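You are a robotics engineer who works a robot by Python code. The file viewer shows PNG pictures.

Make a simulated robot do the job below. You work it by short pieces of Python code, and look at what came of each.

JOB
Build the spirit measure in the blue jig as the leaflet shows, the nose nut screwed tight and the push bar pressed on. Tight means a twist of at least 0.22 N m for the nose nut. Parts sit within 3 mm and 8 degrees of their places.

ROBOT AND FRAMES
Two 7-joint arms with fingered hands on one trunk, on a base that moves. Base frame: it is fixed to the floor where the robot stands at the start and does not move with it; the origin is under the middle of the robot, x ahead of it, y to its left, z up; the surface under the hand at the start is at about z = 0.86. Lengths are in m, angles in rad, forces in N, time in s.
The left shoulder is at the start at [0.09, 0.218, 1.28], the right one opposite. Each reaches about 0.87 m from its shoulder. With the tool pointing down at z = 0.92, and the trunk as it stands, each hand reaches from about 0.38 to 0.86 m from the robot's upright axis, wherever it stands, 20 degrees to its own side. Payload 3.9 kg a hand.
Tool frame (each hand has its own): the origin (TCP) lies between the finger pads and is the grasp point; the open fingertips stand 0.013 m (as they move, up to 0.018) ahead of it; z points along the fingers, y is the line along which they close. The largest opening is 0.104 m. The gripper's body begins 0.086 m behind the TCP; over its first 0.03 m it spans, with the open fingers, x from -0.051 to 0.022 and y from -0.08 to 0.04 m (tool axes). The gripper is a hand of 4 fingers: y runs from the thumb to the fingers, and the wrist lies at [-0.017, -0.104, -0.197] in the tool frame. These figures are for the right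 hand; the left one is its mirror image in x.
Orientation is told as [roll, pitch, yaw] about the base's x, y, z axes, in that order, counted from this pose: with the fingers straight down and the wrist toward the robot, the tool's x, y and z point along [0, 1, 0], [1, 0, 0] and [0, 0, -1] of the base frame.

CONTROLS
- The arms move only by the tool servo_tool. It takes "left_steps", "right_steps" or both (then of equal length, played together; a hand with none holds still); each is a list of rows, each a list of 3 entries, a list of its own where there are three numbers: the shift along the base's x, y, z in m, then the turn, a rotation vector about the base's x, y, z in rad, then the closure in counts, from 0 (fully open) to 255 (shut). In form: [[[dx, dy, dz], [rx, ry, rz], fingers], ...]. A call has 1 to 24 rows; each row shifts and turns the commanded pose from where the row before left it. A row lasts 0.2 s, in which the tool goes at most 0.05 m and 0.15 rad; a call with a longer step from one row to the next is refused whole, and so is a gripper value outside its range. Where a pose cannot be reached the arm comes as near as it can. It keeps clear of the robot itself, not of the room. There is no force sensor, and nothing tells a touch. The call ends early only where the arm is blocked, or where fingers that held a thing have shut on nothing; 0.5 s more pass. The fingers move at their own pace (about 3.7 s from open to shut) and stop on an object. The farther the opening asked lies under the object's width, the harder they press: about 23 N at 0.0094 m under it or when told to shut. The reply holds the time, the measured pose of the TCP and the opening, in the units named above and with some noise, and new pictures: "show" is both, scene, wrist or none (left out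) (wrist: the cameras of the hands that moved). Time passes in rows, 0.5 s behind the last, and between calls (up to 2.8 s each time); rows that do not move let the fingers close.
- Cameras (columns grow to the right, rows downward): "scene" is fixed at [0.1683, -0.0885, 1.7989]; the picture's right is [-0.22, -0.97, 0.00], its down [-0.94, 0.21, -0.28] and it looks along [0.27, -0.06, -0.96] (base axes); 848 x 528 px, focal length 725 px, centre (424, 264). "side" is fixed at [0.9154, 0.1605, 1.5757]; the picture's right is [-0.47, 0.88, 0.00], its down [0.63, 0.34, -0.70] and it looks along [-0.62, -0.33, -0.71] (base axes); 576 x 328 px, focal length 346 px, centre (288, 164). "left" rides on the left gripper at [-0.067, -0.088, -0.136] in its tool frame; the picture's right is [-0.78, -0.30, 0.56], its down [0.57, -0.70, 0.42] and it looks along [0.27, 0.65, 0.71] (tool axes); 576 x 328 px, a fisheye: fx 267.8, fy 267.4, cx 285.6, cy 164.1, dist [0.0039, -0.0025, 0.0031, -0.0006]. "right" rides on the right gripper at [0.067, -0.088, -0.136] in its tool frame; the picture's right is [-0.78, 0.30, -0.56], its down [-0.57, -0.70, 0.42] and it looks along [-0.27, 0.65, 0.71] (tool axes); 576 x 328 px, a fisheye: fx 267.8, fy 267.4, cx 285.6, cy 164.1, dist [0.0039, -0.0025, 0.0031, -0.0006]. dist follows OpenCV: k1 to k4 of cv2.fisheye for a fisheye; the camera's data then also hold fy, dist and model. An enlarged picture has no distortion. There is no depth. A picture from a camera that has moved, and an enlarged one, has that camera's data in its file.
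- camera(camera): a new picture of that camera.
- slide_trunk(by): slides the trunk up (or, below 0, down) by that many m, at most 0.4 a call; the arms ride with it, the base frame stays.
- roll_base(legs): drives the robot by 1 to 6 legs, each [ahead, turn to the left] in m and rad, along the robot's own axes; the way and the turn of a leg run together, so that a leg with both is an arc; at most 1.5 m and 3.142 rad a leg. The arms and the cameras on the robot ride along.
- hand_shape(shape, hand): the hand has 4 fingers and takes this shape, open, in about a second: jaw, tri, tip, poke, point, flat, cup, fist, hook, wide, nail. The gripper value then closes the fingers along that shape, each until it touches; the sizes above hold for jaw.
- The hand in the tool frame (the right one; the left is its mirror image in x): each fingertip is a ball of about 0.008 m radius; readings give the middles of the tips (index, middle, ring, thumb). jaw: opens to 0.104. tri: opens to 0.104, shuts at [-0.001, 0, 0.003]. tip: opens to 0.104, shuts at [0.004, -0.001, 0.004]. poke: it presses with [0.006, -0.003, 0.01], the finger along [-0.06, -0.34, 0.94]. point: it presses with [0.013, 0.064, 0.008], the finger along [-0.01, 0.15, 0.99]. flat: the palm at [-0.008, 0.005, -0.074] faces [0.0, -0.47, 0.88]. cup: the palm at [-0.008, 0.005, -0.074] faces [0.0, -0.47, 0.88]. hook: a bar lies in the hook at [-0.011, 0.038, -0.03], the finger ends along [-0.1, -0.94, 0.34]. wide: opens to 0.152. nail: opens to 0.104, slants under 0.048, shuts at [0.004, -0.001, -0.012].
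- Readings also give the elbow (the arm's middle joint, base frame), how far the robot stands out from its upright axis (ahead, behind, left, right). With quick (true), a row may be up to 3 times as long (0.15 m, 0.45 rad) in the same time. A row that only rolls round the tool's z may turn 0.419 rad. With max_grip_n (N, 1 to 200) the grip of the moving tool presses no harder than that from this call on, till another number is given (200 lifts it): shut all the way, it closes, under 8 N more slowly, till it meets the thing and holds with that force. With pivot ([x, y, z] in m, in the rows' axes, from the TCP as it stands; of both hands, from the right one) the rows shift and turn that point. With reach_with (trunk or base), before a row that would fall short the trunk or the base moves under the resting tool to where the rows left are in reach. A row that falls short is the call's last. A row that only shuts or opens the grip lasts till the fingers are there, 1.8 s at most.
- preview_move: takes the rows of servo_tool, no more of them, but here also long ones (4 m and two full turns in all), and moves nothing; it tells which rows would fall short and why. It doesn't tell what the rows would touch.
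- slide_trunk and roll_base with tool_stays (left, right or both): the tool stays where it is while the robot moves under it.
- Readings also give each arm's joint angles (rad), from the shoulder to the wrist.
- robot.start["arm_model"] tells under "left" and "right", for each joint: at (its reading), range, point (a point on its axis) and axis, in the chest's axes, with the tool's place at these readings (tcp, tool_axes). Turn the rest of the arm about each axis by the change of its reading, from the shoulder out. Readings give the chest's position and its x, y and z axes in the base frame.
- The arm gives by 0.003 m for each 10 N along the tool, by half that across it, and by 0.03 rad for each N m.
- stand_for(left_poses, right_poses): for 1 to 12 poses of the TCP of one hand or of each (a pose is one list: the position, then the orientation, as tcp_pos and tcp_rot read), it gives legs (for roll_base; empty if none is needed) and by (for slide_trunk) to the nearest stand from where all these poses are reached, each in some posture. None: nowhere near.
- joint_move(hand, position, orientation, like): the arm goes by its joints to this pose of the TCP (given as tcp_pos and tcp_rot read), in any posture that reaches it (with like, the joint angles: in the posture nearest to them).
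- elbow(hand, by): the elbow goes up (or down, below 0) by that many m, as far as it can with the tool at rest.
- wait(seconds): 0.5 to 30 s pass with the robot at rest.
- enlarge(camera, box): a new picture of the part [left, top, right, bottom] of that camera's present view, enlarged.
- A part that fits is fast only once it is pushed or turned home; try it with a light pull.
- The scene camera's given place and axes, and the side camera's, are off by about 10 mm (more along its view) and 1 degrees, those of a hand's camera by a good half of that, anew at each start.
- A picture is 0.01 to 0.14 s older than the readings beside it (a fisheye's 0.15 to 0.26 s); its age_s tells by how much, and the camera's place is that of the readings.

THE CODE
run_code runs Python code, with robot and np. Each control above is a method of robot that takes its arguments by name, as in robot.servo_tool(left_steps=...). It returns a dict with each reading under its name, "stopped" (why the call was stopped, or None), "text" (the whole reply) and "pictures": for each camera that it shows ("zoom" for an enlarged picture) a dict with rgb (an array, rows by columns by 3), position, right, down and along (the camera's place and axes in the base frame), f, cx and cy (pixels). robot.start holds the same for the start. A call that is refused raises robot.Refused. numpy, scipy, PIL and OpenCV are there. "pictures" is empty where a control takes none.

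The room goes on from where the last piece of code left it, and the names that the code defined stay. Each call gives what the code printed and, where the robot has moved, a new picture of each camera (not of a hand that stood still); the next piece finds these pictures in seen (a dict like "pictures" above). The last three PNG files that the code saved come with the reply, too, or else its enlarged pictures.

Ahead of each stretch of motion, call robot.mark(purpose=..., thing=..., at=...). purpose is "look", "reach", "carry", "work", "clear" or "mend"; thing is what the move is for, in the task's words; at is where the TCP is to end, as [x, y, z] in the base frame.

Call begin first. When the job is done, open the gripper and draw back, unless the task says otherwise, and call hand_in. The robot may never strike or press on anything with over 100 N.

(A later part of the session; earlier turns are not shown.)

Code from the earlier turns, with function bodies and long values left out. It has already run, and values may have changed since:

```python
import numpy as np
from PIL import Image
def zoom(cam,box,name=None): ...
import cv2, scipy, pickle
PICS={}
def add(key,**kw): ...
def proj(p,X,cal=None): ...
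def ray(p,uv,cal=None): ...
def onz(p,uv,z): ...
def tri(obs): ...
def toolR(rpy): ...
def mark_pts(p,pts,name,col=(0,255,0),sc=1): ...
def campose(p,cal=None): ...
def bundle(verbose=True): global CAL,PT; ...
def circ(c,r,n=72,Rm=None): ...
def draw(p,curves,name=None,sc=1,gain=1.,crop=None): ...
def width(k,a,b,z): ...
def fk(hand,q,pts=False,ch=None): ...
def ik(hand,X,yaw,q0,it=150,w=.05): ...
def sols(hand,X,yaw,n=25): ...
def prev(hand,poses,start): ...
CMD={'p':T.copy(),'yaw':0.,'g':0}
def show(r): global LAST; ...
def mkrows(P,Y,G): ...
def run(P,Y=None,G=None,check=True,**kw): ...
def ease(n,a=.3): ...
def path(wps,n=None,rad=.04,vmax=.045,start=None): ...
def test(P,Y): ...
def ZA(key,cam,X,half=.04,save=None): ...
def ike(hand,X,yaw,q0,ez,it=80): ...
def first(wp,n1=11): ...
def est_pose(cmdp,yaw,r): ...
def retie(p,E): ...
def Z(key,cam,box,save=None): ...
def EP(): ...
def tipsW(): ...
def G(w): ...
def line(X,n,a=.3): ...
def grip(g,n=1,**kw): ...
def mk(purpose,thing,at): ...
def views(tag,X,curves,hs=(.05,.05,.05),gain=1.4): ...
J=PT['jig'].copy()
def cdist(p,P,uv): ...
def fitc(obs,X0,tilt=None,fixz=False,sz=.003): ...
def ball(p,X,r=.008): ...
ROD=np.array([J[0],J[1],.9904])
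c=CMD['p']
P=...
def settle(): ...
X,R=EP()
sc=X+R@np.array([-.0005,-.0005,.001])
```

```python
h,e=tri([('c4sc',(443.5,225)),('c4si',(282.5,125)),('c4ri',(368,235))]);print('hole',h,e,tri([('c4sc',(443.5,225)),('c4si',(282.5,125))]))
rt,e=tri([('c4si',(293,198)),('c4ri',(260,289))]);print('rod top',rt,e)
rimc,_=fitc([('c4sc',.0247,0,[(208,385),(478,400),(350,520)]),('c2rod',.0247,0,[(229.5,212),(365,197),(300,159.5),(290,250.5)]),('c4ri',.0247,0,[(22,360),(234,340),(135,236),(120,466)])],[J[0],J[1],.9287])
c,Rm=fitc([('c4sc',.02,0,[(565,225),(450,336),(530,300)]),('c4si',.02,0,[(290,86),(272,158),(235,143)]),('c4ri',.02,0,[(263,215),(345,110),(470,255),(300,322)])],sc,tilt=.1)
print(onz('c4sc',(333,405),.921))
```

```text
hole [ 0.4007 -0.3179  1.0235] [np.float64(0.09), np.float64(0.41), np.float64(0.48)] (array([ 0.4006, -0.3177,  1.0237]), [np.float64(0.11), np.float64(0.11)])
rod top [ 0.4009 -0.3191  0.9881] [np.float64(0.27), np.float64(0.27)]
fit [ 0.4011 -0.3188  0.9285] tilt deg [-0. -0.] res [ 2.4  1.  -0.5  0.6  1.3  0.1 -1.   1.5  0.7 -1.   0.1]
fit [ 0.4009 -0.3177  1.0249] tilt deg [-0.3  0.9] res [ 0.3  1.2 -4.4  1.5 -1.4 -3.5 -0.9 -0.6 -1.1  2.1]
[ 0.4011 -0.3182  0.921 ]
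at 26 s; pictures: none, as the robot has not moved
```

```python
ROD=np.array([.4010,-.3188,.9883])
run(line([CMD['p'][0]+.0002,CMD['p'][1]-.001,.995],4));settle()
X,R=EP();hole_t=np.array([-.0008,.0002,.0012]);sc=X+R@hole_t;print(X,sc)
a=np.array([ROD[0],ROD[1],sc[2]])
views('c5',a,[circ(a+[0,0,.0015],.02),circ(a,.005,24),circ(ROD,.003,12)],hs=(.035,.04,.05),gain=1.6)
```

```text
t 27.4 stop None cmd [ 0.4016 -0.3193  0.995 ] 91.0 err mm [ 0.  -0.4 -0.9] rot err [ 0.001 -0.003 -0.002] w 0.0329
  tips [[0.0095, 0.0241, 0.0038], [-0.0108, 0.0244, 0.003], [-0.0299, -0.0042, -0.0652], [-0.0004, -0.0264, 0.0033]] q [0.129, 1.735, -0.546, 1.819, -0.778, 1.103, 1.438] chest [-0.0003, -0.0007, 1.263]
t 27.9 stop None cmd [ 0.4016 -0.3193  0.995 ] 91.0 err mm [-0.1 -0.3 -0.6] rot err [ 0.001 -0.003 -0.002] w 0.0329
  tips [[0.0095, 0.0241, 0.0038], [-0.0108, 0.0244, 0.003], [-0.0299, -0.0042, -0.0652], [-0.0004, -0.0264, 0.0033]] q [0.129, 1.737, -0.545, 1.819, -0.777, 1.101, 1.438] chest [-0.0004, -0.0006, 1.263]
[ 0.4018 -0.3197  0.9945] [ 0.4026 -0.3195  0.9933]
at 28 s; pictures: scene, right, side, z1.png, z2.png, z3.png
```

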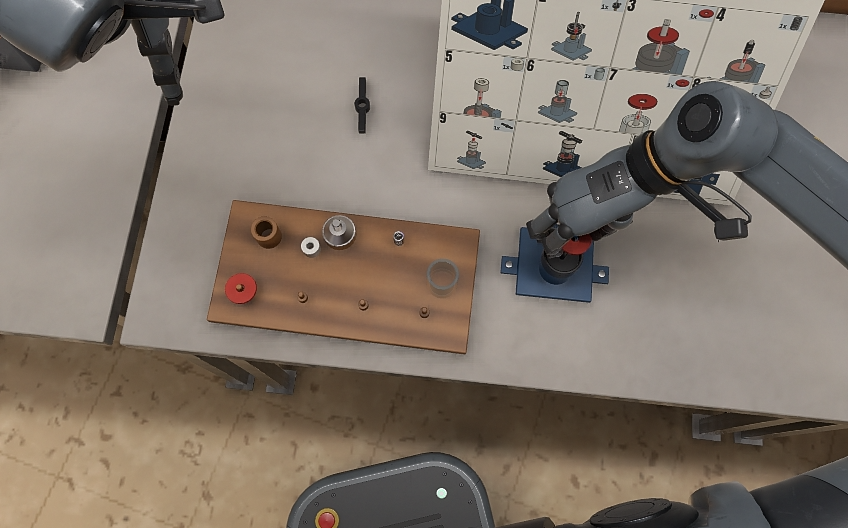

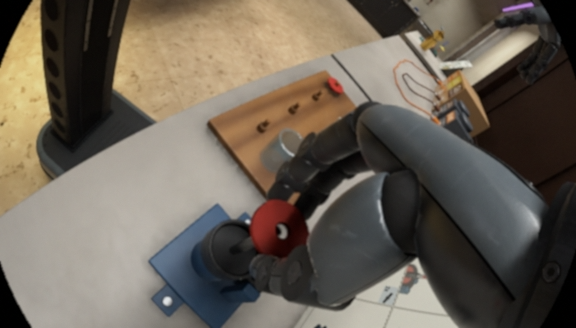

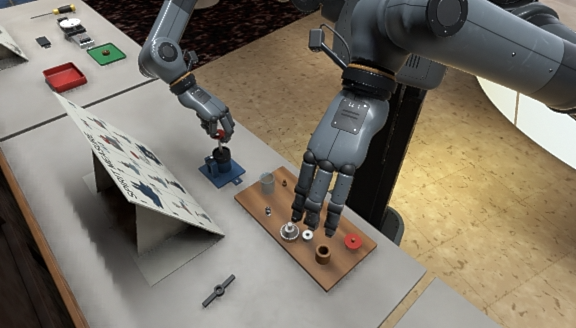

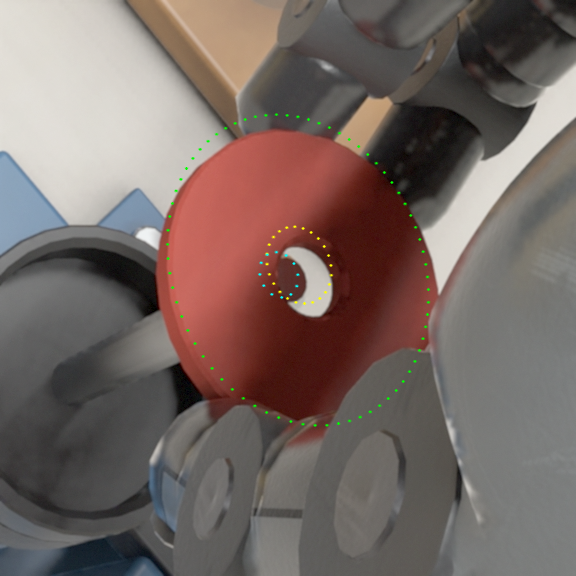

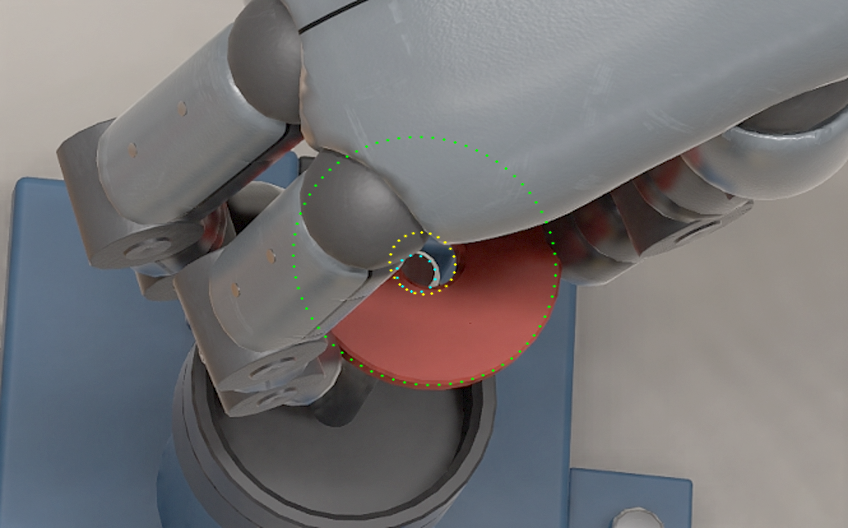

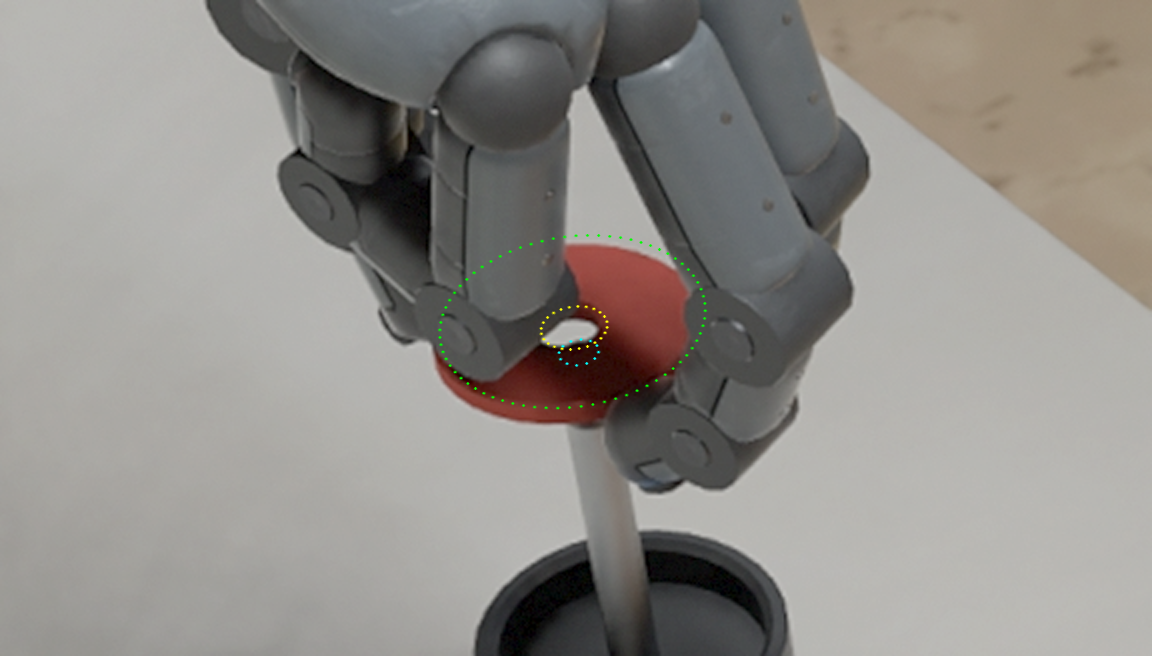

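```python
h,e=tri([('c5sc',(428,260)),('c5si',(285,166.5)),('c5ri',(306,281))]);print('hole',h,e)
c0=CMD['p'].copy();c0[:2]+=ROD[:2]-h[:2]
run([[c0[0],c0[1],z] for z in (.9935,.991,.988,.984,.977,.967,.957,.949,.945)]);settle()
X,R=EP();sc=X+R@hole_t;print(X,sc)
a=np.array([ROD[0],ROD[1],sc[2]])
views('c6',a,[circ(a+[0,0,.0015],.02)],hs=(.04,.04,.05),gain=1.6)
```

```text
hole [ 0.402  -0.3198  0.9927] [np.float64(0.53), np.float64(0.64), np.float64(0.9)]
t 30.0 stop None cmd [ 0.4006 -0.3183  0.945 ] 91.0 err mm [-0.3  0.5  1. ] rot err [ 0.    -0.001 -0.004] w 0.0329
  tips [[0.0095, 0.0241, 0.0038], [-0.0108, 0.0236, 0.0035], [-0.0299, -0.0042, -0.0652], [-0.0004, -0.0264, 0.0033]] q [0.15, 1.613, -0.621, 1.763, -0.883, 1.068, 1.428] chest [-0.0003, -0.0007, 1.263]
t 30.5 stop None cmd [ 0.4006 -0.3183  0.945 ] 91.0 err mm [-0.3  0.6  1.3] rot err [ 0.     0.    -0.001] w 0.0329
  tips [[0.0095, 0.0241, 0.0038], [-0.0108, 0.0236, 0.0035], [-0.0299, -0.0042, -0.0652], [-0.0004, -0.0264, 0.0033]] q [0.148, 1.613, -0.62, 1.765, -0.883, 1.068, 1.428] chest [-0.0004, -0.0007, 1.263]
[ 0.4004 -0.3172  0.9452] [ 0.4012 -0.317   0.944 ]
at 31 s; pictures: scene, right, side, z1.png, z2.png, z3.png
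```

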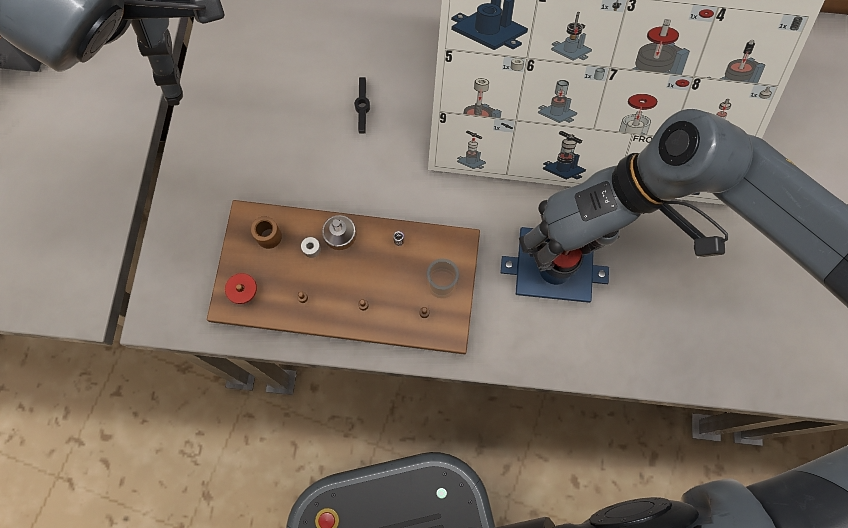

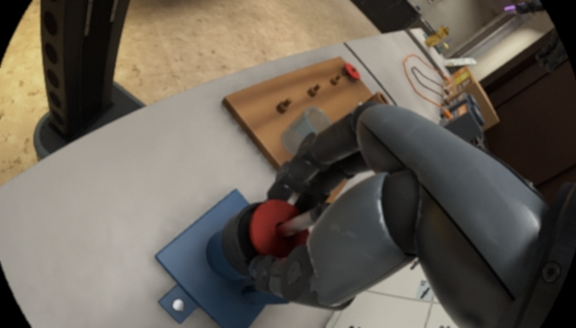

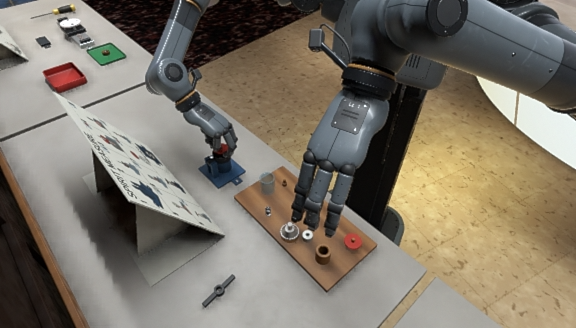

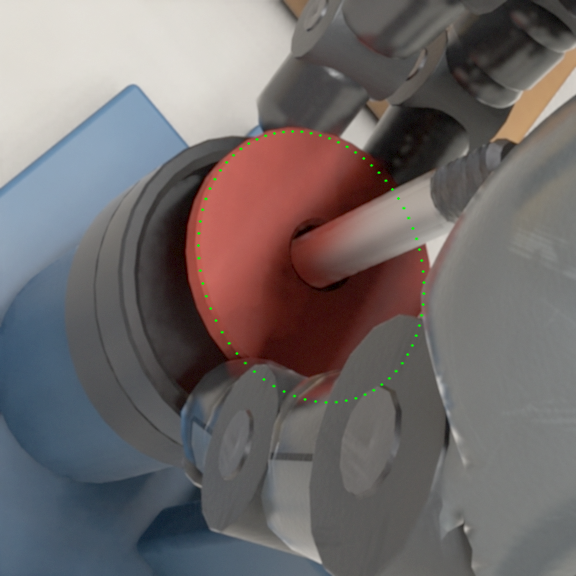

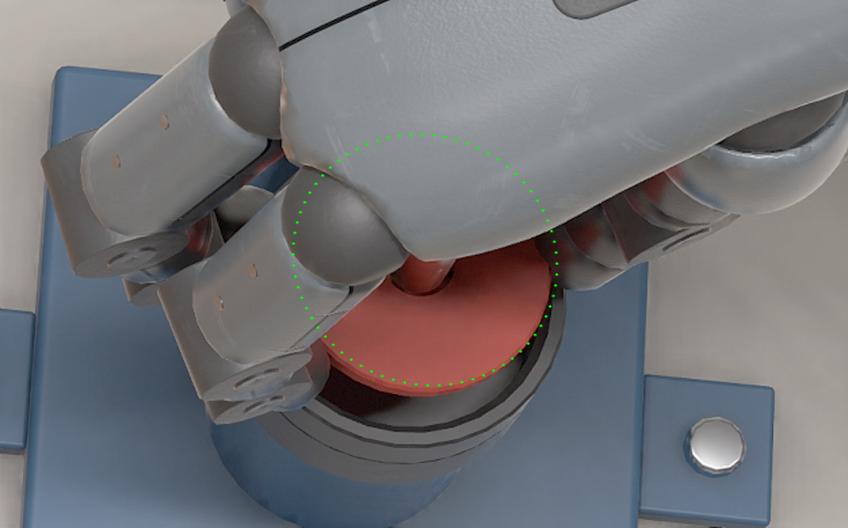

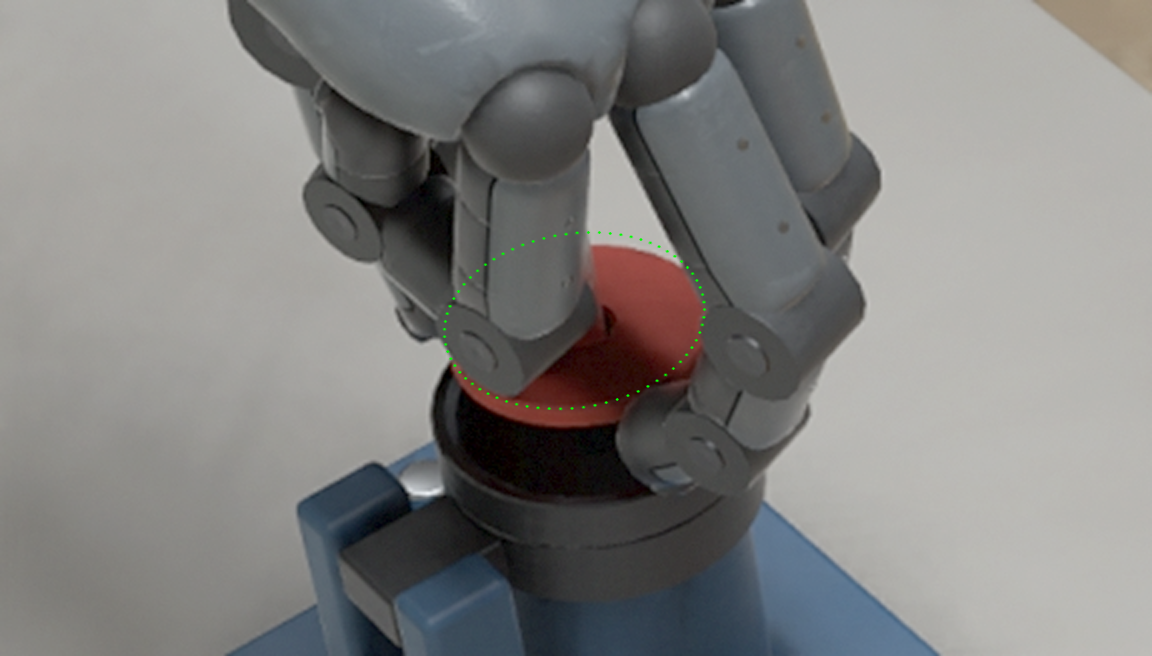

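```python
mk('clear','first red seal',[J[0],J[1],1.015])
grip(G(.048))
ZA('c7','right',[ROD[0],ROD[1],.93],.04,'z1.png')
p=ZA('e0sc','scene',[.495,-.07,.89],.06);draw(p,[circ(PT['spring'],.0068,24),circ(PT['sleeve'],.0122)],'z2.png')
p=ZA('e0si','side',[.495,-.07,.89],.06);draw(p,[circ(PT['spring'],.0068,24),circ(PT['sleeve'],.0122)],'z3.png',sc=2);
```

```text
t 32.0 stop None cmd [ 0.4006 -0.3183  0.945 ] 91.0 err mm [-0.4  0.6  1.5] rot err [ 0.     0.    -0.001] w 0.0482
  tips [[0.0103, 0.0323, 0.0046], [-0.011, 0.0299, 0.0036], [-0.0298, -0.0074, -0.0544], [0.0, -0.0325, 0.0033]] q [0.148, 1.614, -0.62, 1.765, -0.883, 1.068, 1.428] chest [-0.0004, -0.0006, 1.263]
at 32 s; pictures: scene, right, side, z1.png, z2.png, z3.png
```

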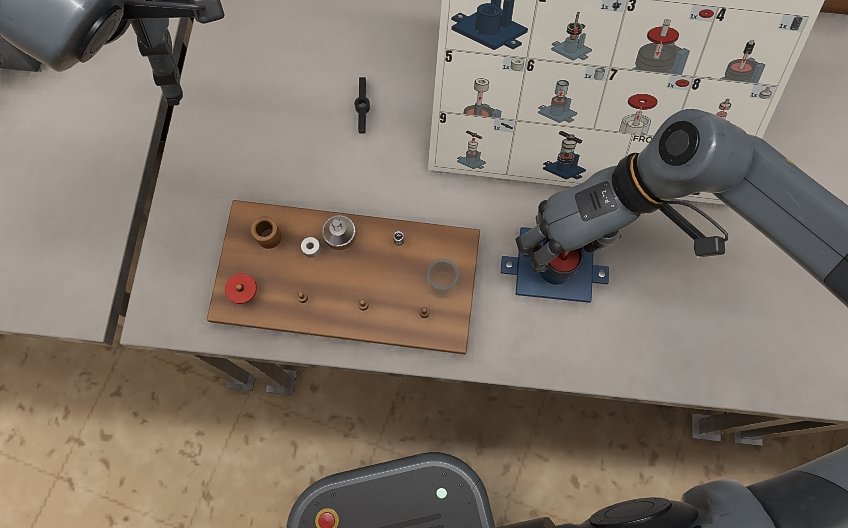

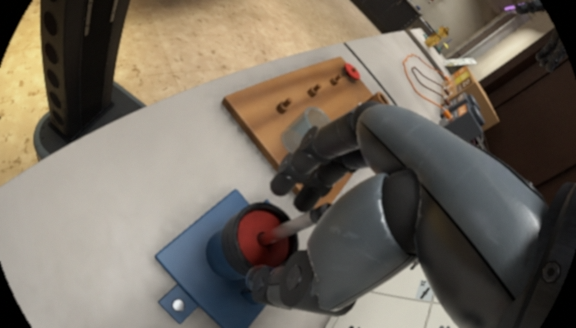

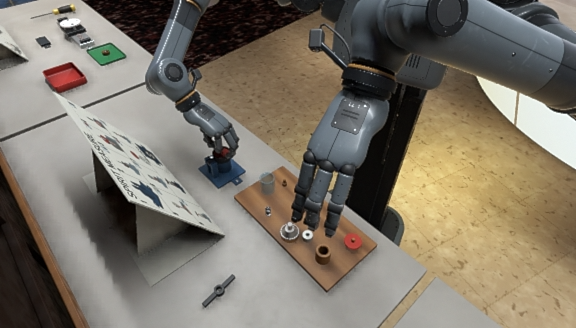

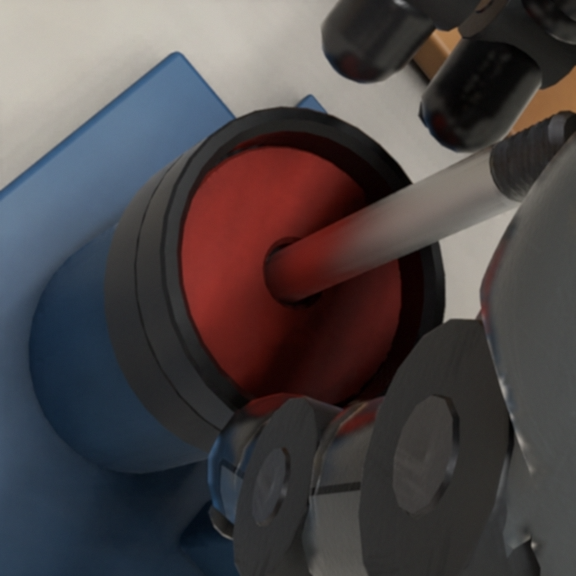

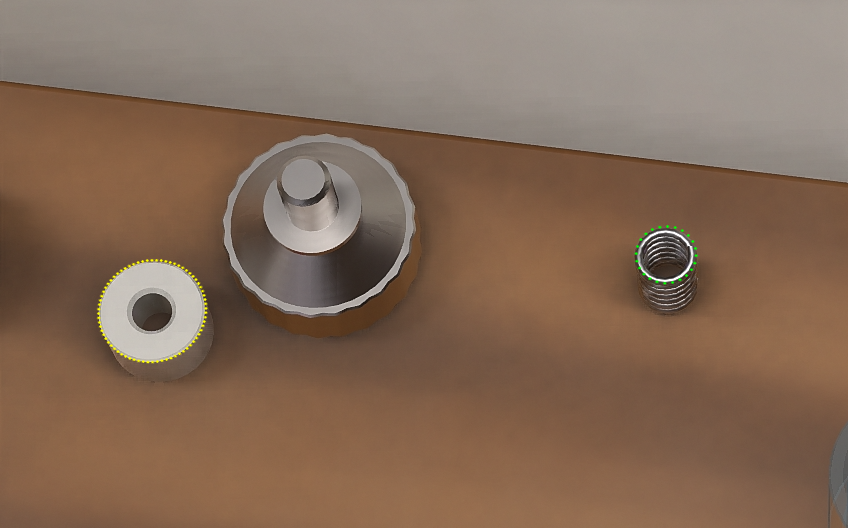

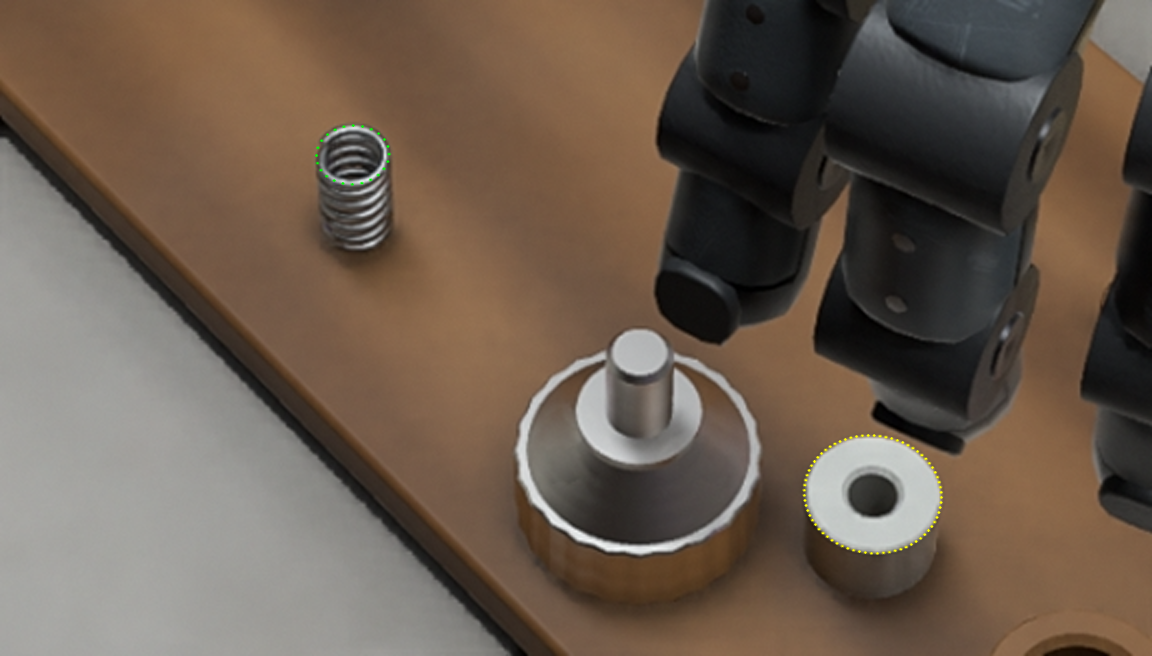

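```python
print('nut top',tri([('e0sc',(304,181)),('e0si',(320,176))]),'shoulder',tri([('e0sc',(312,207)),('e0si',(319.5,205.5))]),'knurl',tri([('e0sc',(319.5,225.5)),('e0si',(319,226))]))
sp=PT['spring'];tgt=np.array([sp[0]-.0015,sp[1]-.0012,.8925])
mk('reach','spring',tgt)
c=CMD['p']
P=np.vstack([path([[c[0],c[1],1.025],[.43,-.25,1.015],[tgt[0],tgt[1],.96],[tgt[0],tgt[1],.915]],n=12,rad=.03),[tgt+[0,0,.012],tgt+[0,0,.004],tgt]])
run(P,G=[G(.048)]*5+[G(.032)]*10);settle()
print(EP()[0]);tw=tipsW()
for i,(cam,h) in enumerate((('right',.04),('scene',.04),('side',.05))):
    k='e1'+cam[:2];ZA(k,cam,sp,h);draw(k,[ball(k,t) for t in tw]+[circ(sp,.0068,24)],'z%d.png'%(i+1),sc=2 if cam=='side' else 1,gain=1.6)
```

```text
nut top (array([ 0.5106, -0.0483,  0.9182]), [np.float64(0.1), np.float64(0.1)]) shoulder (array([ 0.5109, -0.0482,  0.9004]), [np.float64(0.14), np.float64(0.14)]) knurl (array([ 0.511 , -0.0483,  0.8873]), [np.float64(0.04), np.float64(0.04)])
t 35.3 stop None cmd [ 0.4821 -0.125   0.8925] 91.0 err mm [ 0.5  2.3 -0.9] rot err [ 0.     0.    -0.001] w 0.0306
  tips [[0.0091, 0.0232, 0.0048], [-0.0108, 0.0229, 0.004], [-0.0297, -0.0079, -0.0537], [0.0004, -0.0249, 0.0027]] q [0.639, 1.014, -0.93, 1.557, -1.347, 1.025, 1.904] chest [-0.0003, -0.0003, 1.263]
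t 35.8 stop None cmd [ 0.4821 -0.125   0.8925] 91.0 err mm [ 0.5  2.3 -0.6] rot err [ 0.     0.    -0.001] w 0.0306
  tips [[0.0091, 0.0232, 0.0048], [-0.0108, 0.0229, 0.004], [-0.0297, -0.0079, -0.0537], [0.0004, -0.0249, 0.0027]] q [0.639, 1.014, -0.93, 1.559, -1.347, 1.025, 1.904] chest [-0.0003, -0.0005, 1.263]
[ 0.4821 -0.1234  0.8917]
at 36 s; pictures: scene, right, side, z1.png, z2.png, z3.png
```

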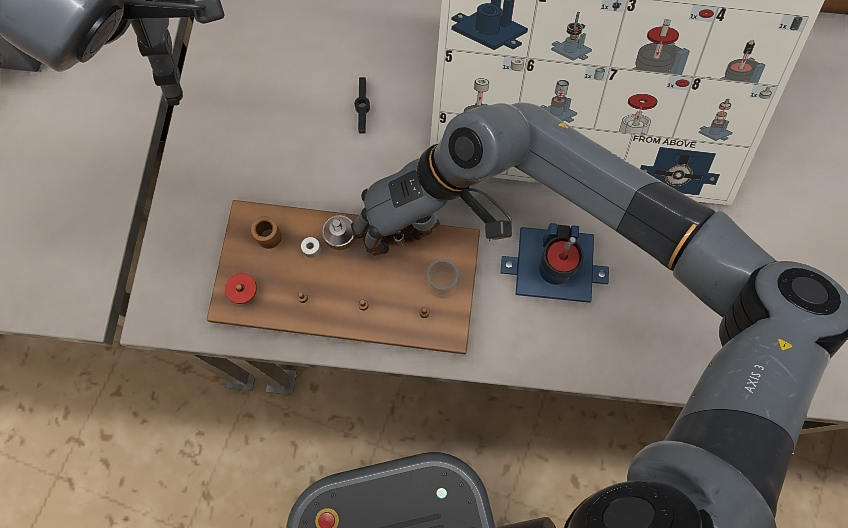

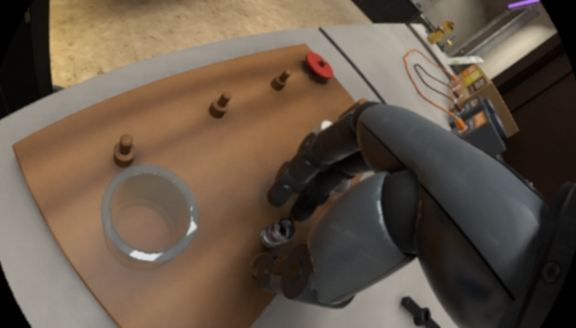

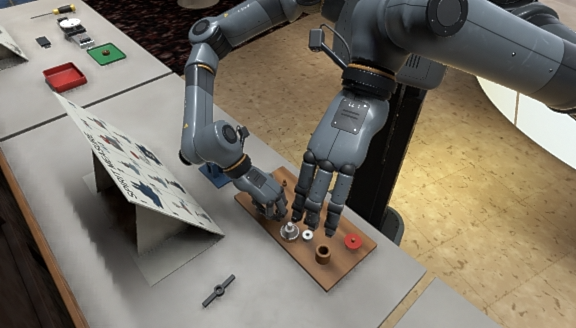

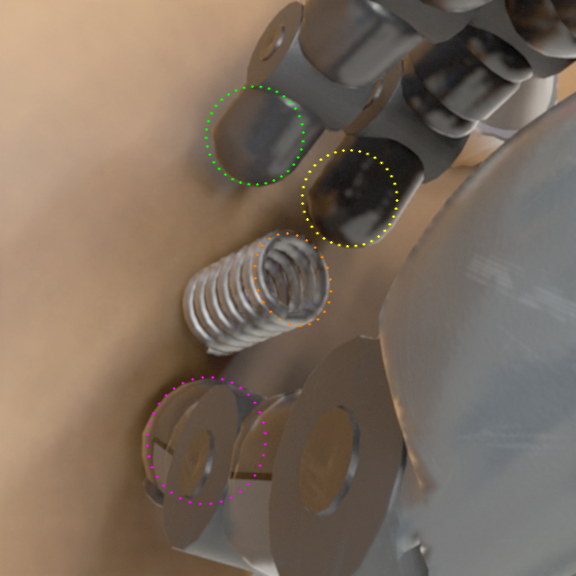

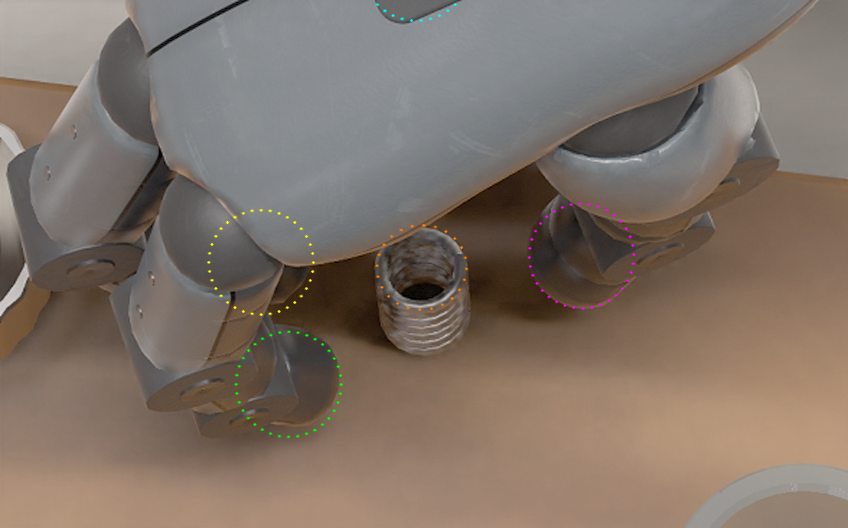

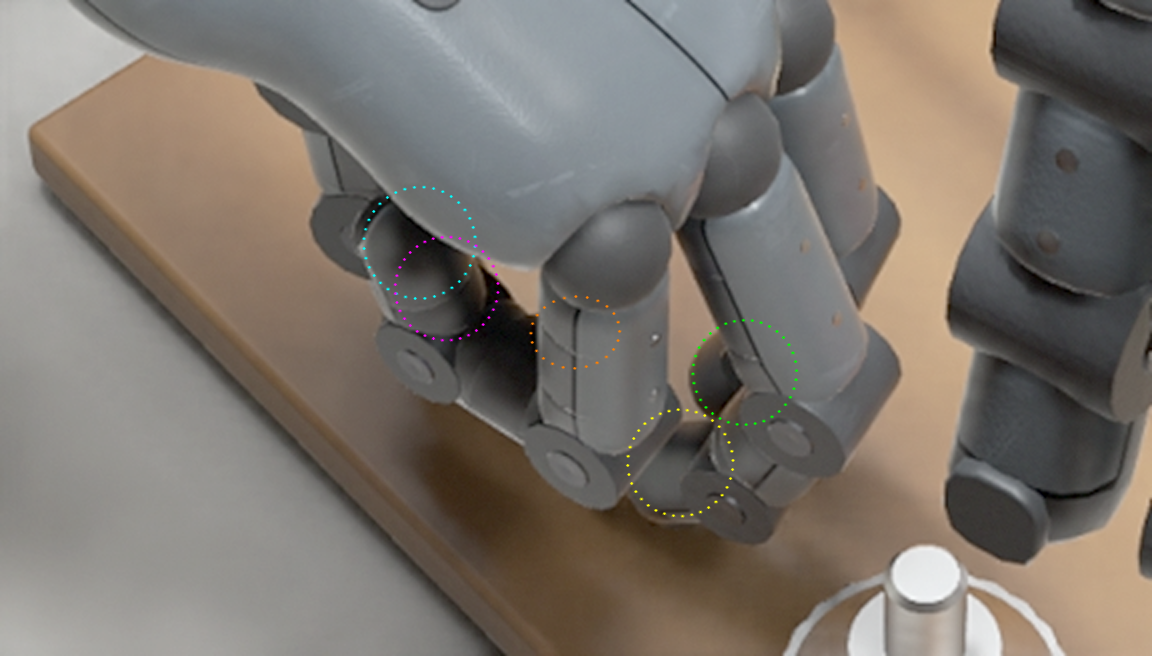

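```python
c=CMD['p']+[0,-.0012,0]
run([c,c],G=[G(.028),255],check=False,max_grip_n=5);settle()
print(EP()[0]);tw=tipsW()
def cyl(c,r,h,Rm=np.eye(3),n=36):return [circ(c,r,n,Rm),circ(np.array(c)-Rm[:,2]*h,r,n,Rm)]
views('e2',sp-[0,0,.01],cyl(sp,.0068,.025),hs=(.035,.04,.05),gain=1.5)
p=ZA('e2rod','scene',ROD-[0,0,.03],.045);draw(p,[circ([ROD[0],ROD[1],.9287],.0247),circ(ROD,.003,12),circ([ROD[0],ROD[1],.922],.02)],'z3.png',gain=1.5);
```

```text
t 37.7 stop None cmd [ 0.4821 -0.1262  0.8925] 91.0 err mm [0.8 0.5 0. ] rot err [ 0.     0.    -0.001] w 0.0034
  tips [[0.007, 0.0075, 0.0048], [-0.0107, 0.0109, 0.0039], [-0.0308, -0.0068, -0.058], [0.0001, -0.0123, 0.0032]] q [0.637, 1.016, -0.929, 1.559, -1.346, 1.025, 1.902] chest [-0.0004, -0.0005, 1.263]
t 38.2 stop None cmd [ 0.4821 -0.1262  0.8925] 91.0 err mm [0.8 0.5 0. ] rot err [ 0.     0.    -0.001] w 0.0029
  tips [[0.007, 0.0075, 0.0048], [-0.0107, 0.0109, 0.0039], [-0.03, -0.0055, -0.0624], [-0.0007, -0.012, 0.0028]] q [0.637, 1.016, -0.929, 1.559, -1.346, 1.025, 1.902] chest [-0.0004, -0.0005, 1.263]
[ 0.4821 -0.1252  0.8917]
at 38 s; pictures: scene, right, side, z1.png, z2.png, z3.png
```

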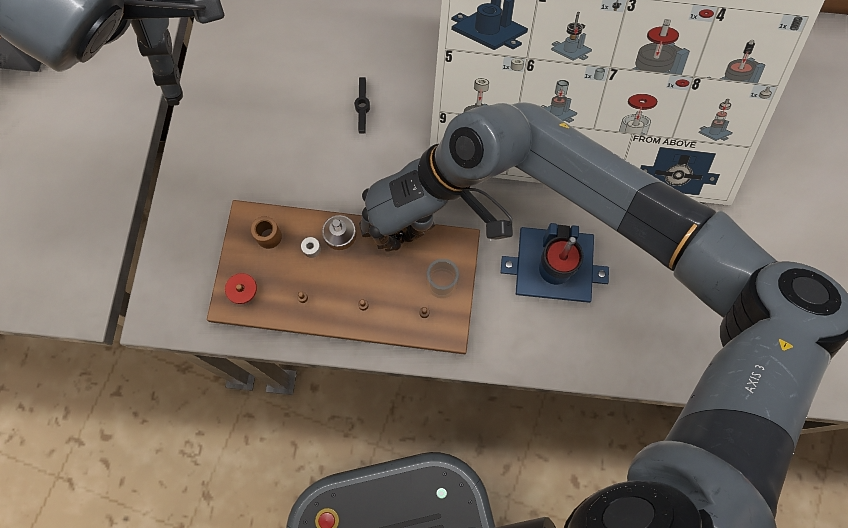

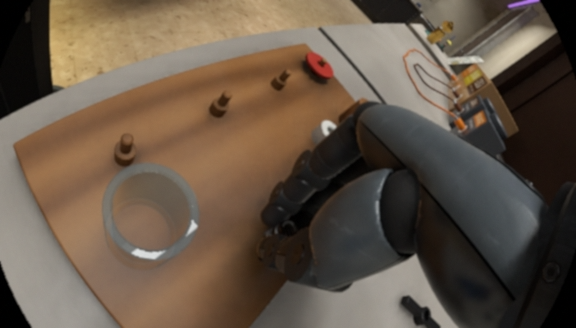

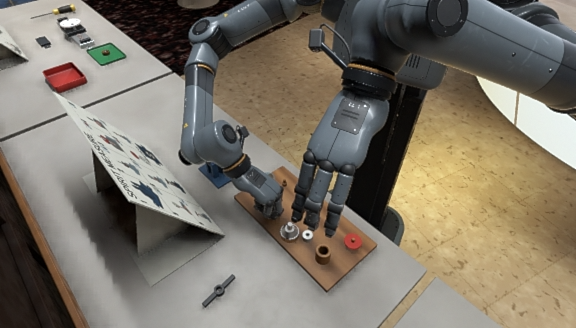

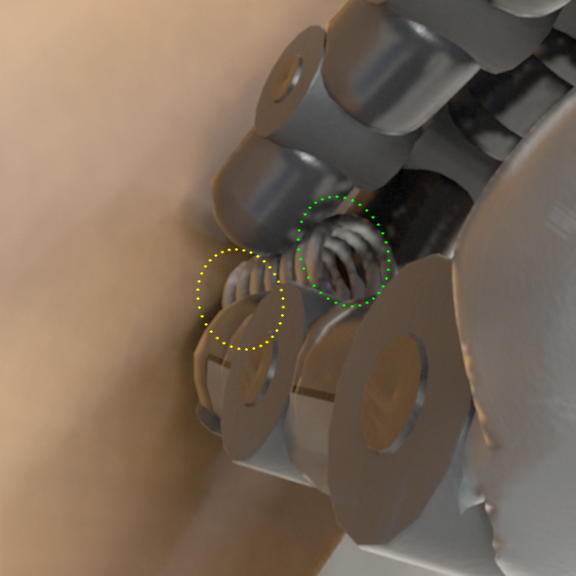

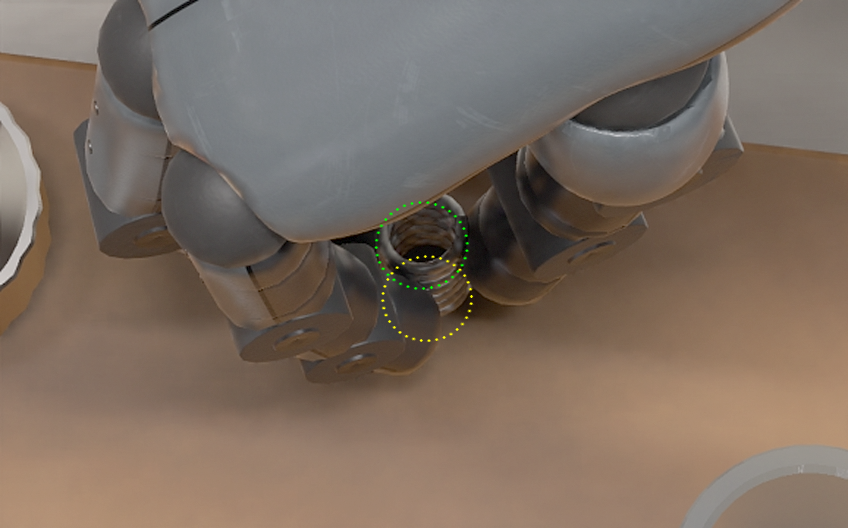

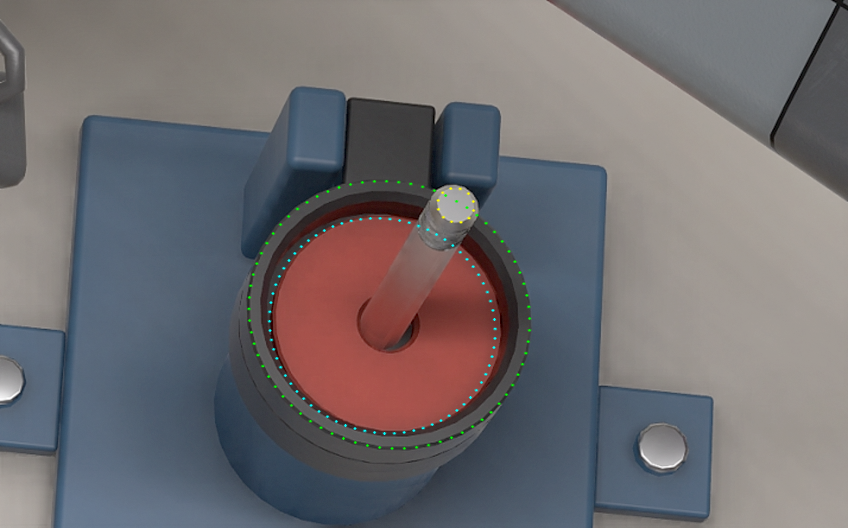

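```python
mk('carry','spring',[ROD[0],ROD[1],.948])
c=CMD['p']
P=np.vstack([[c+[0,0,.005]],path([[c[0],c[1],.96],[.425,-.265,1.026],[ROD[0]-.001,ROD[1],1.024]],n=10,rad=.04,start=c+[0,0,.012])])
run(P);settle()
X,R=EP();st=X+R@np.array([-.002,0,-.0035]);print(X,st)
views('e3',st-[0,0,.015],cyl(st,.0065,.024)+[circ(ROD,.003,12)],hs=(.033,.04,.05),gain=1.7)
```

```text
t 40.9 stop None cmd [ 0.4    -0.3188  1.024 ] 91.0 err mm [0.  2.1 4. ] rot err [ 0.    -0.002 -0.001] w 0.0029
  tips [[0.007, 0.0075, 0.0048], [-0.0107, 0.0109, 0.0039], [-0.0303, -0.0047, -0.0621], [-0.0007, -0.012, 0.0028]] q [0.117, 1.843, -0.513, 1.864, -0.677, 1.107, 1.426] chest [-0.0004, -0.0006, 1.263]
t 41.4 stop None cmd [ 0.4    -0.3188  1.024 ] 91.0 err mm [-0.1  2.1  3.9] rot err [ 0.     0.    -0.001] w 0.0029
  tips [[0.007, 0.0075, 0.0048], [-0.0107, 0.0109, 0.0039], [-0.0303, -0.0047, -0.0621], [-0.0007, -0.012, 0.0028]] q [0.119, 1.841, -0.513, 1.864, -0.679, 1.108, 1.429] chest [-0.0004, -0.0005, 1.263]
[ 0.3995 -0.3168  1.0272] [ 0.4015 -0.3167  1.0307]
at 41 s; pictures: scene, right, side, z1.png, z2.png, z3.png
```

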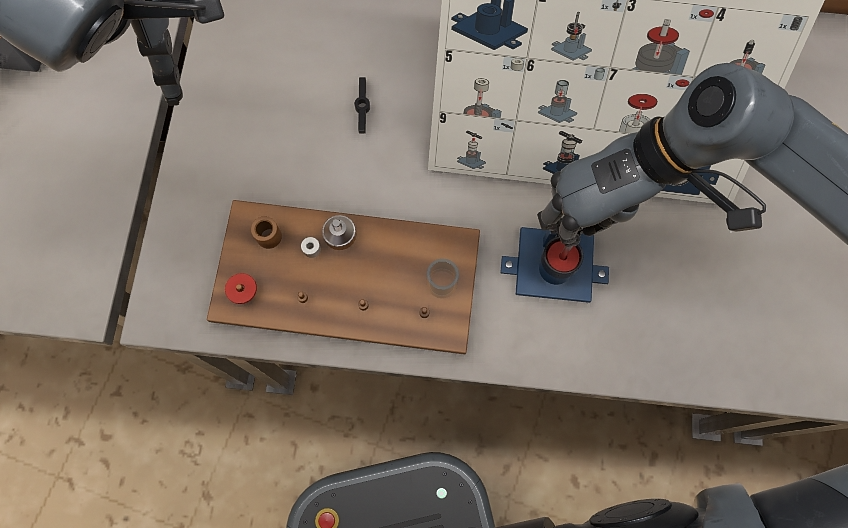

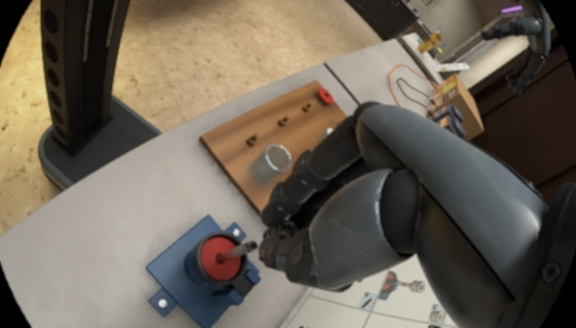

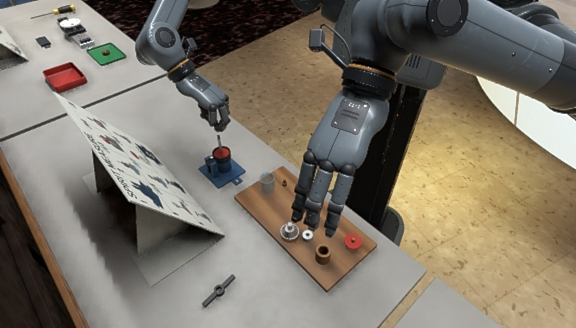

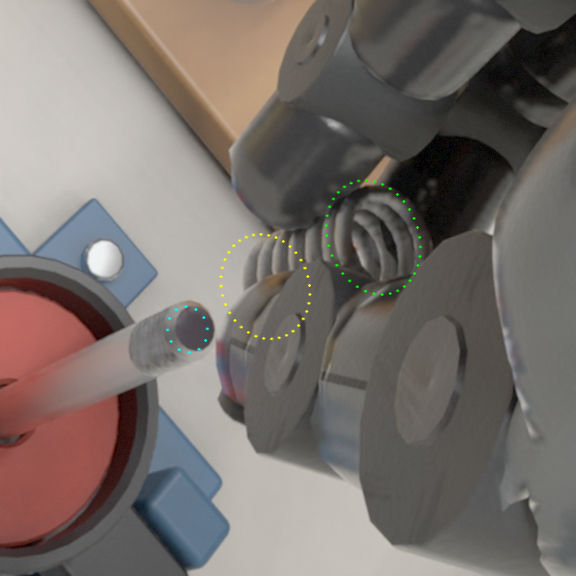

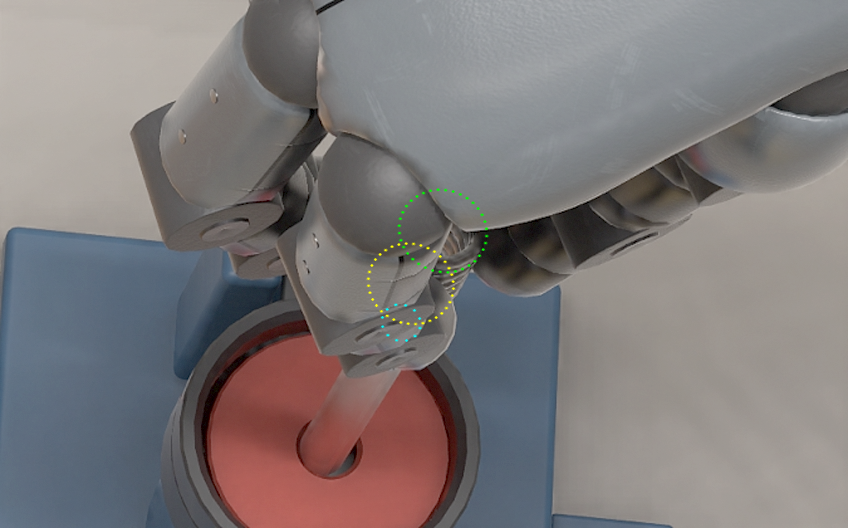

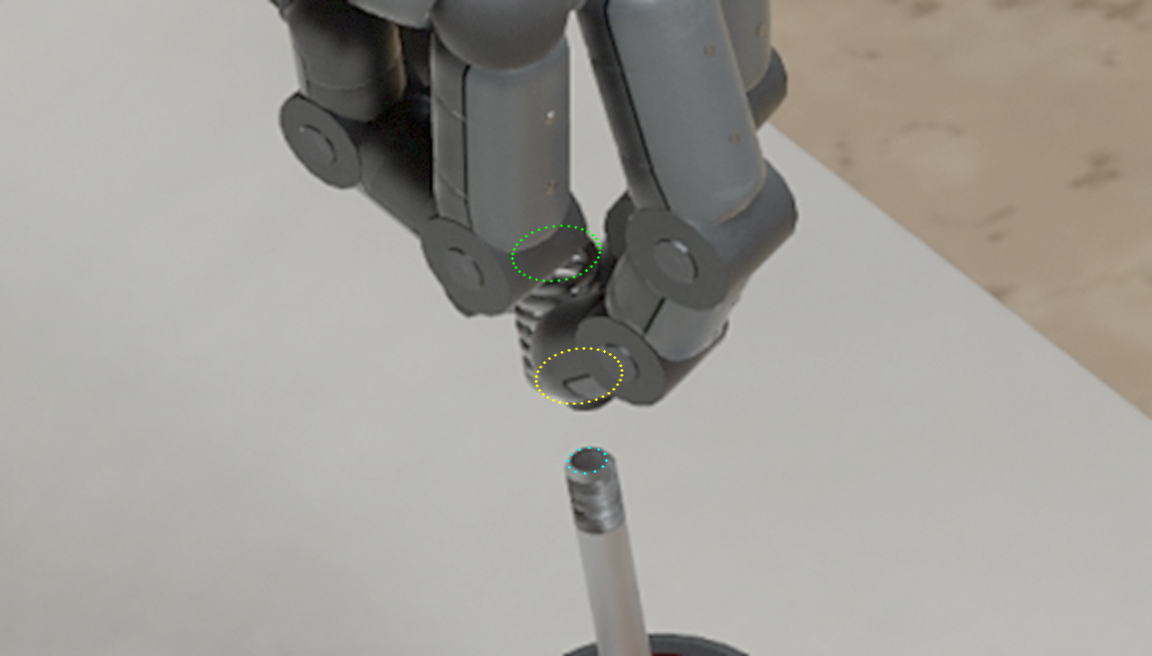

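```python
def crop(k,box,sc,gain=1.7,curves=()):
    im=draw(k,list(curves),sc=sc,gain=gain,crop=box).copy()
    for x in range((box[0]//20+1)*20,box[2],20):
        cv2.line(im,(int((x-box[0])*sc),0),(int((x-box[0])*sc),8),(255,255,0),1);cv2.putText(im,str(x),(int((x-box[0])*sc)-12,20),0,.4,(255,255,0))
    for y in range((box[1]//20+1)*20,box[3],20):
        cv2.line(im,(0,int((y-box[1])*sc)),(8,int((y-box[1])*sc)),(255,255,0),1);cv2.putText(im,str(y),(10,int((y-box[1])*sc)+4),0,.4,(255,255,0))
    return im
def hcat(ims,name):
    H=max(i.shape[0] for i in ims);Image.fromarray(np.hstack([np.pad(i,((0,H-i.shape[0]),(0,0),(0,0))) for i in ims])).save(name)
hcat([crop('e1ri',(160,200,360,400),3,curves=cyl(sp,.0065,.024)),crop('e3ri',(235,150,435,350),3)],'z1.png')
hcat([crop('e1sc',(330,200,530,400),3,curves=cyl(sp,.0065,.024)),crop('e2sc',(330,160,530,360),3)],'z2.png')
hcat([crop('e3si',(235,110,335,210),6),crop('e3sc',(400,210,520,330),5)],'z3.png')
```

```text
at 41 s; pictures: z1.png, z2.png, z3.png
```

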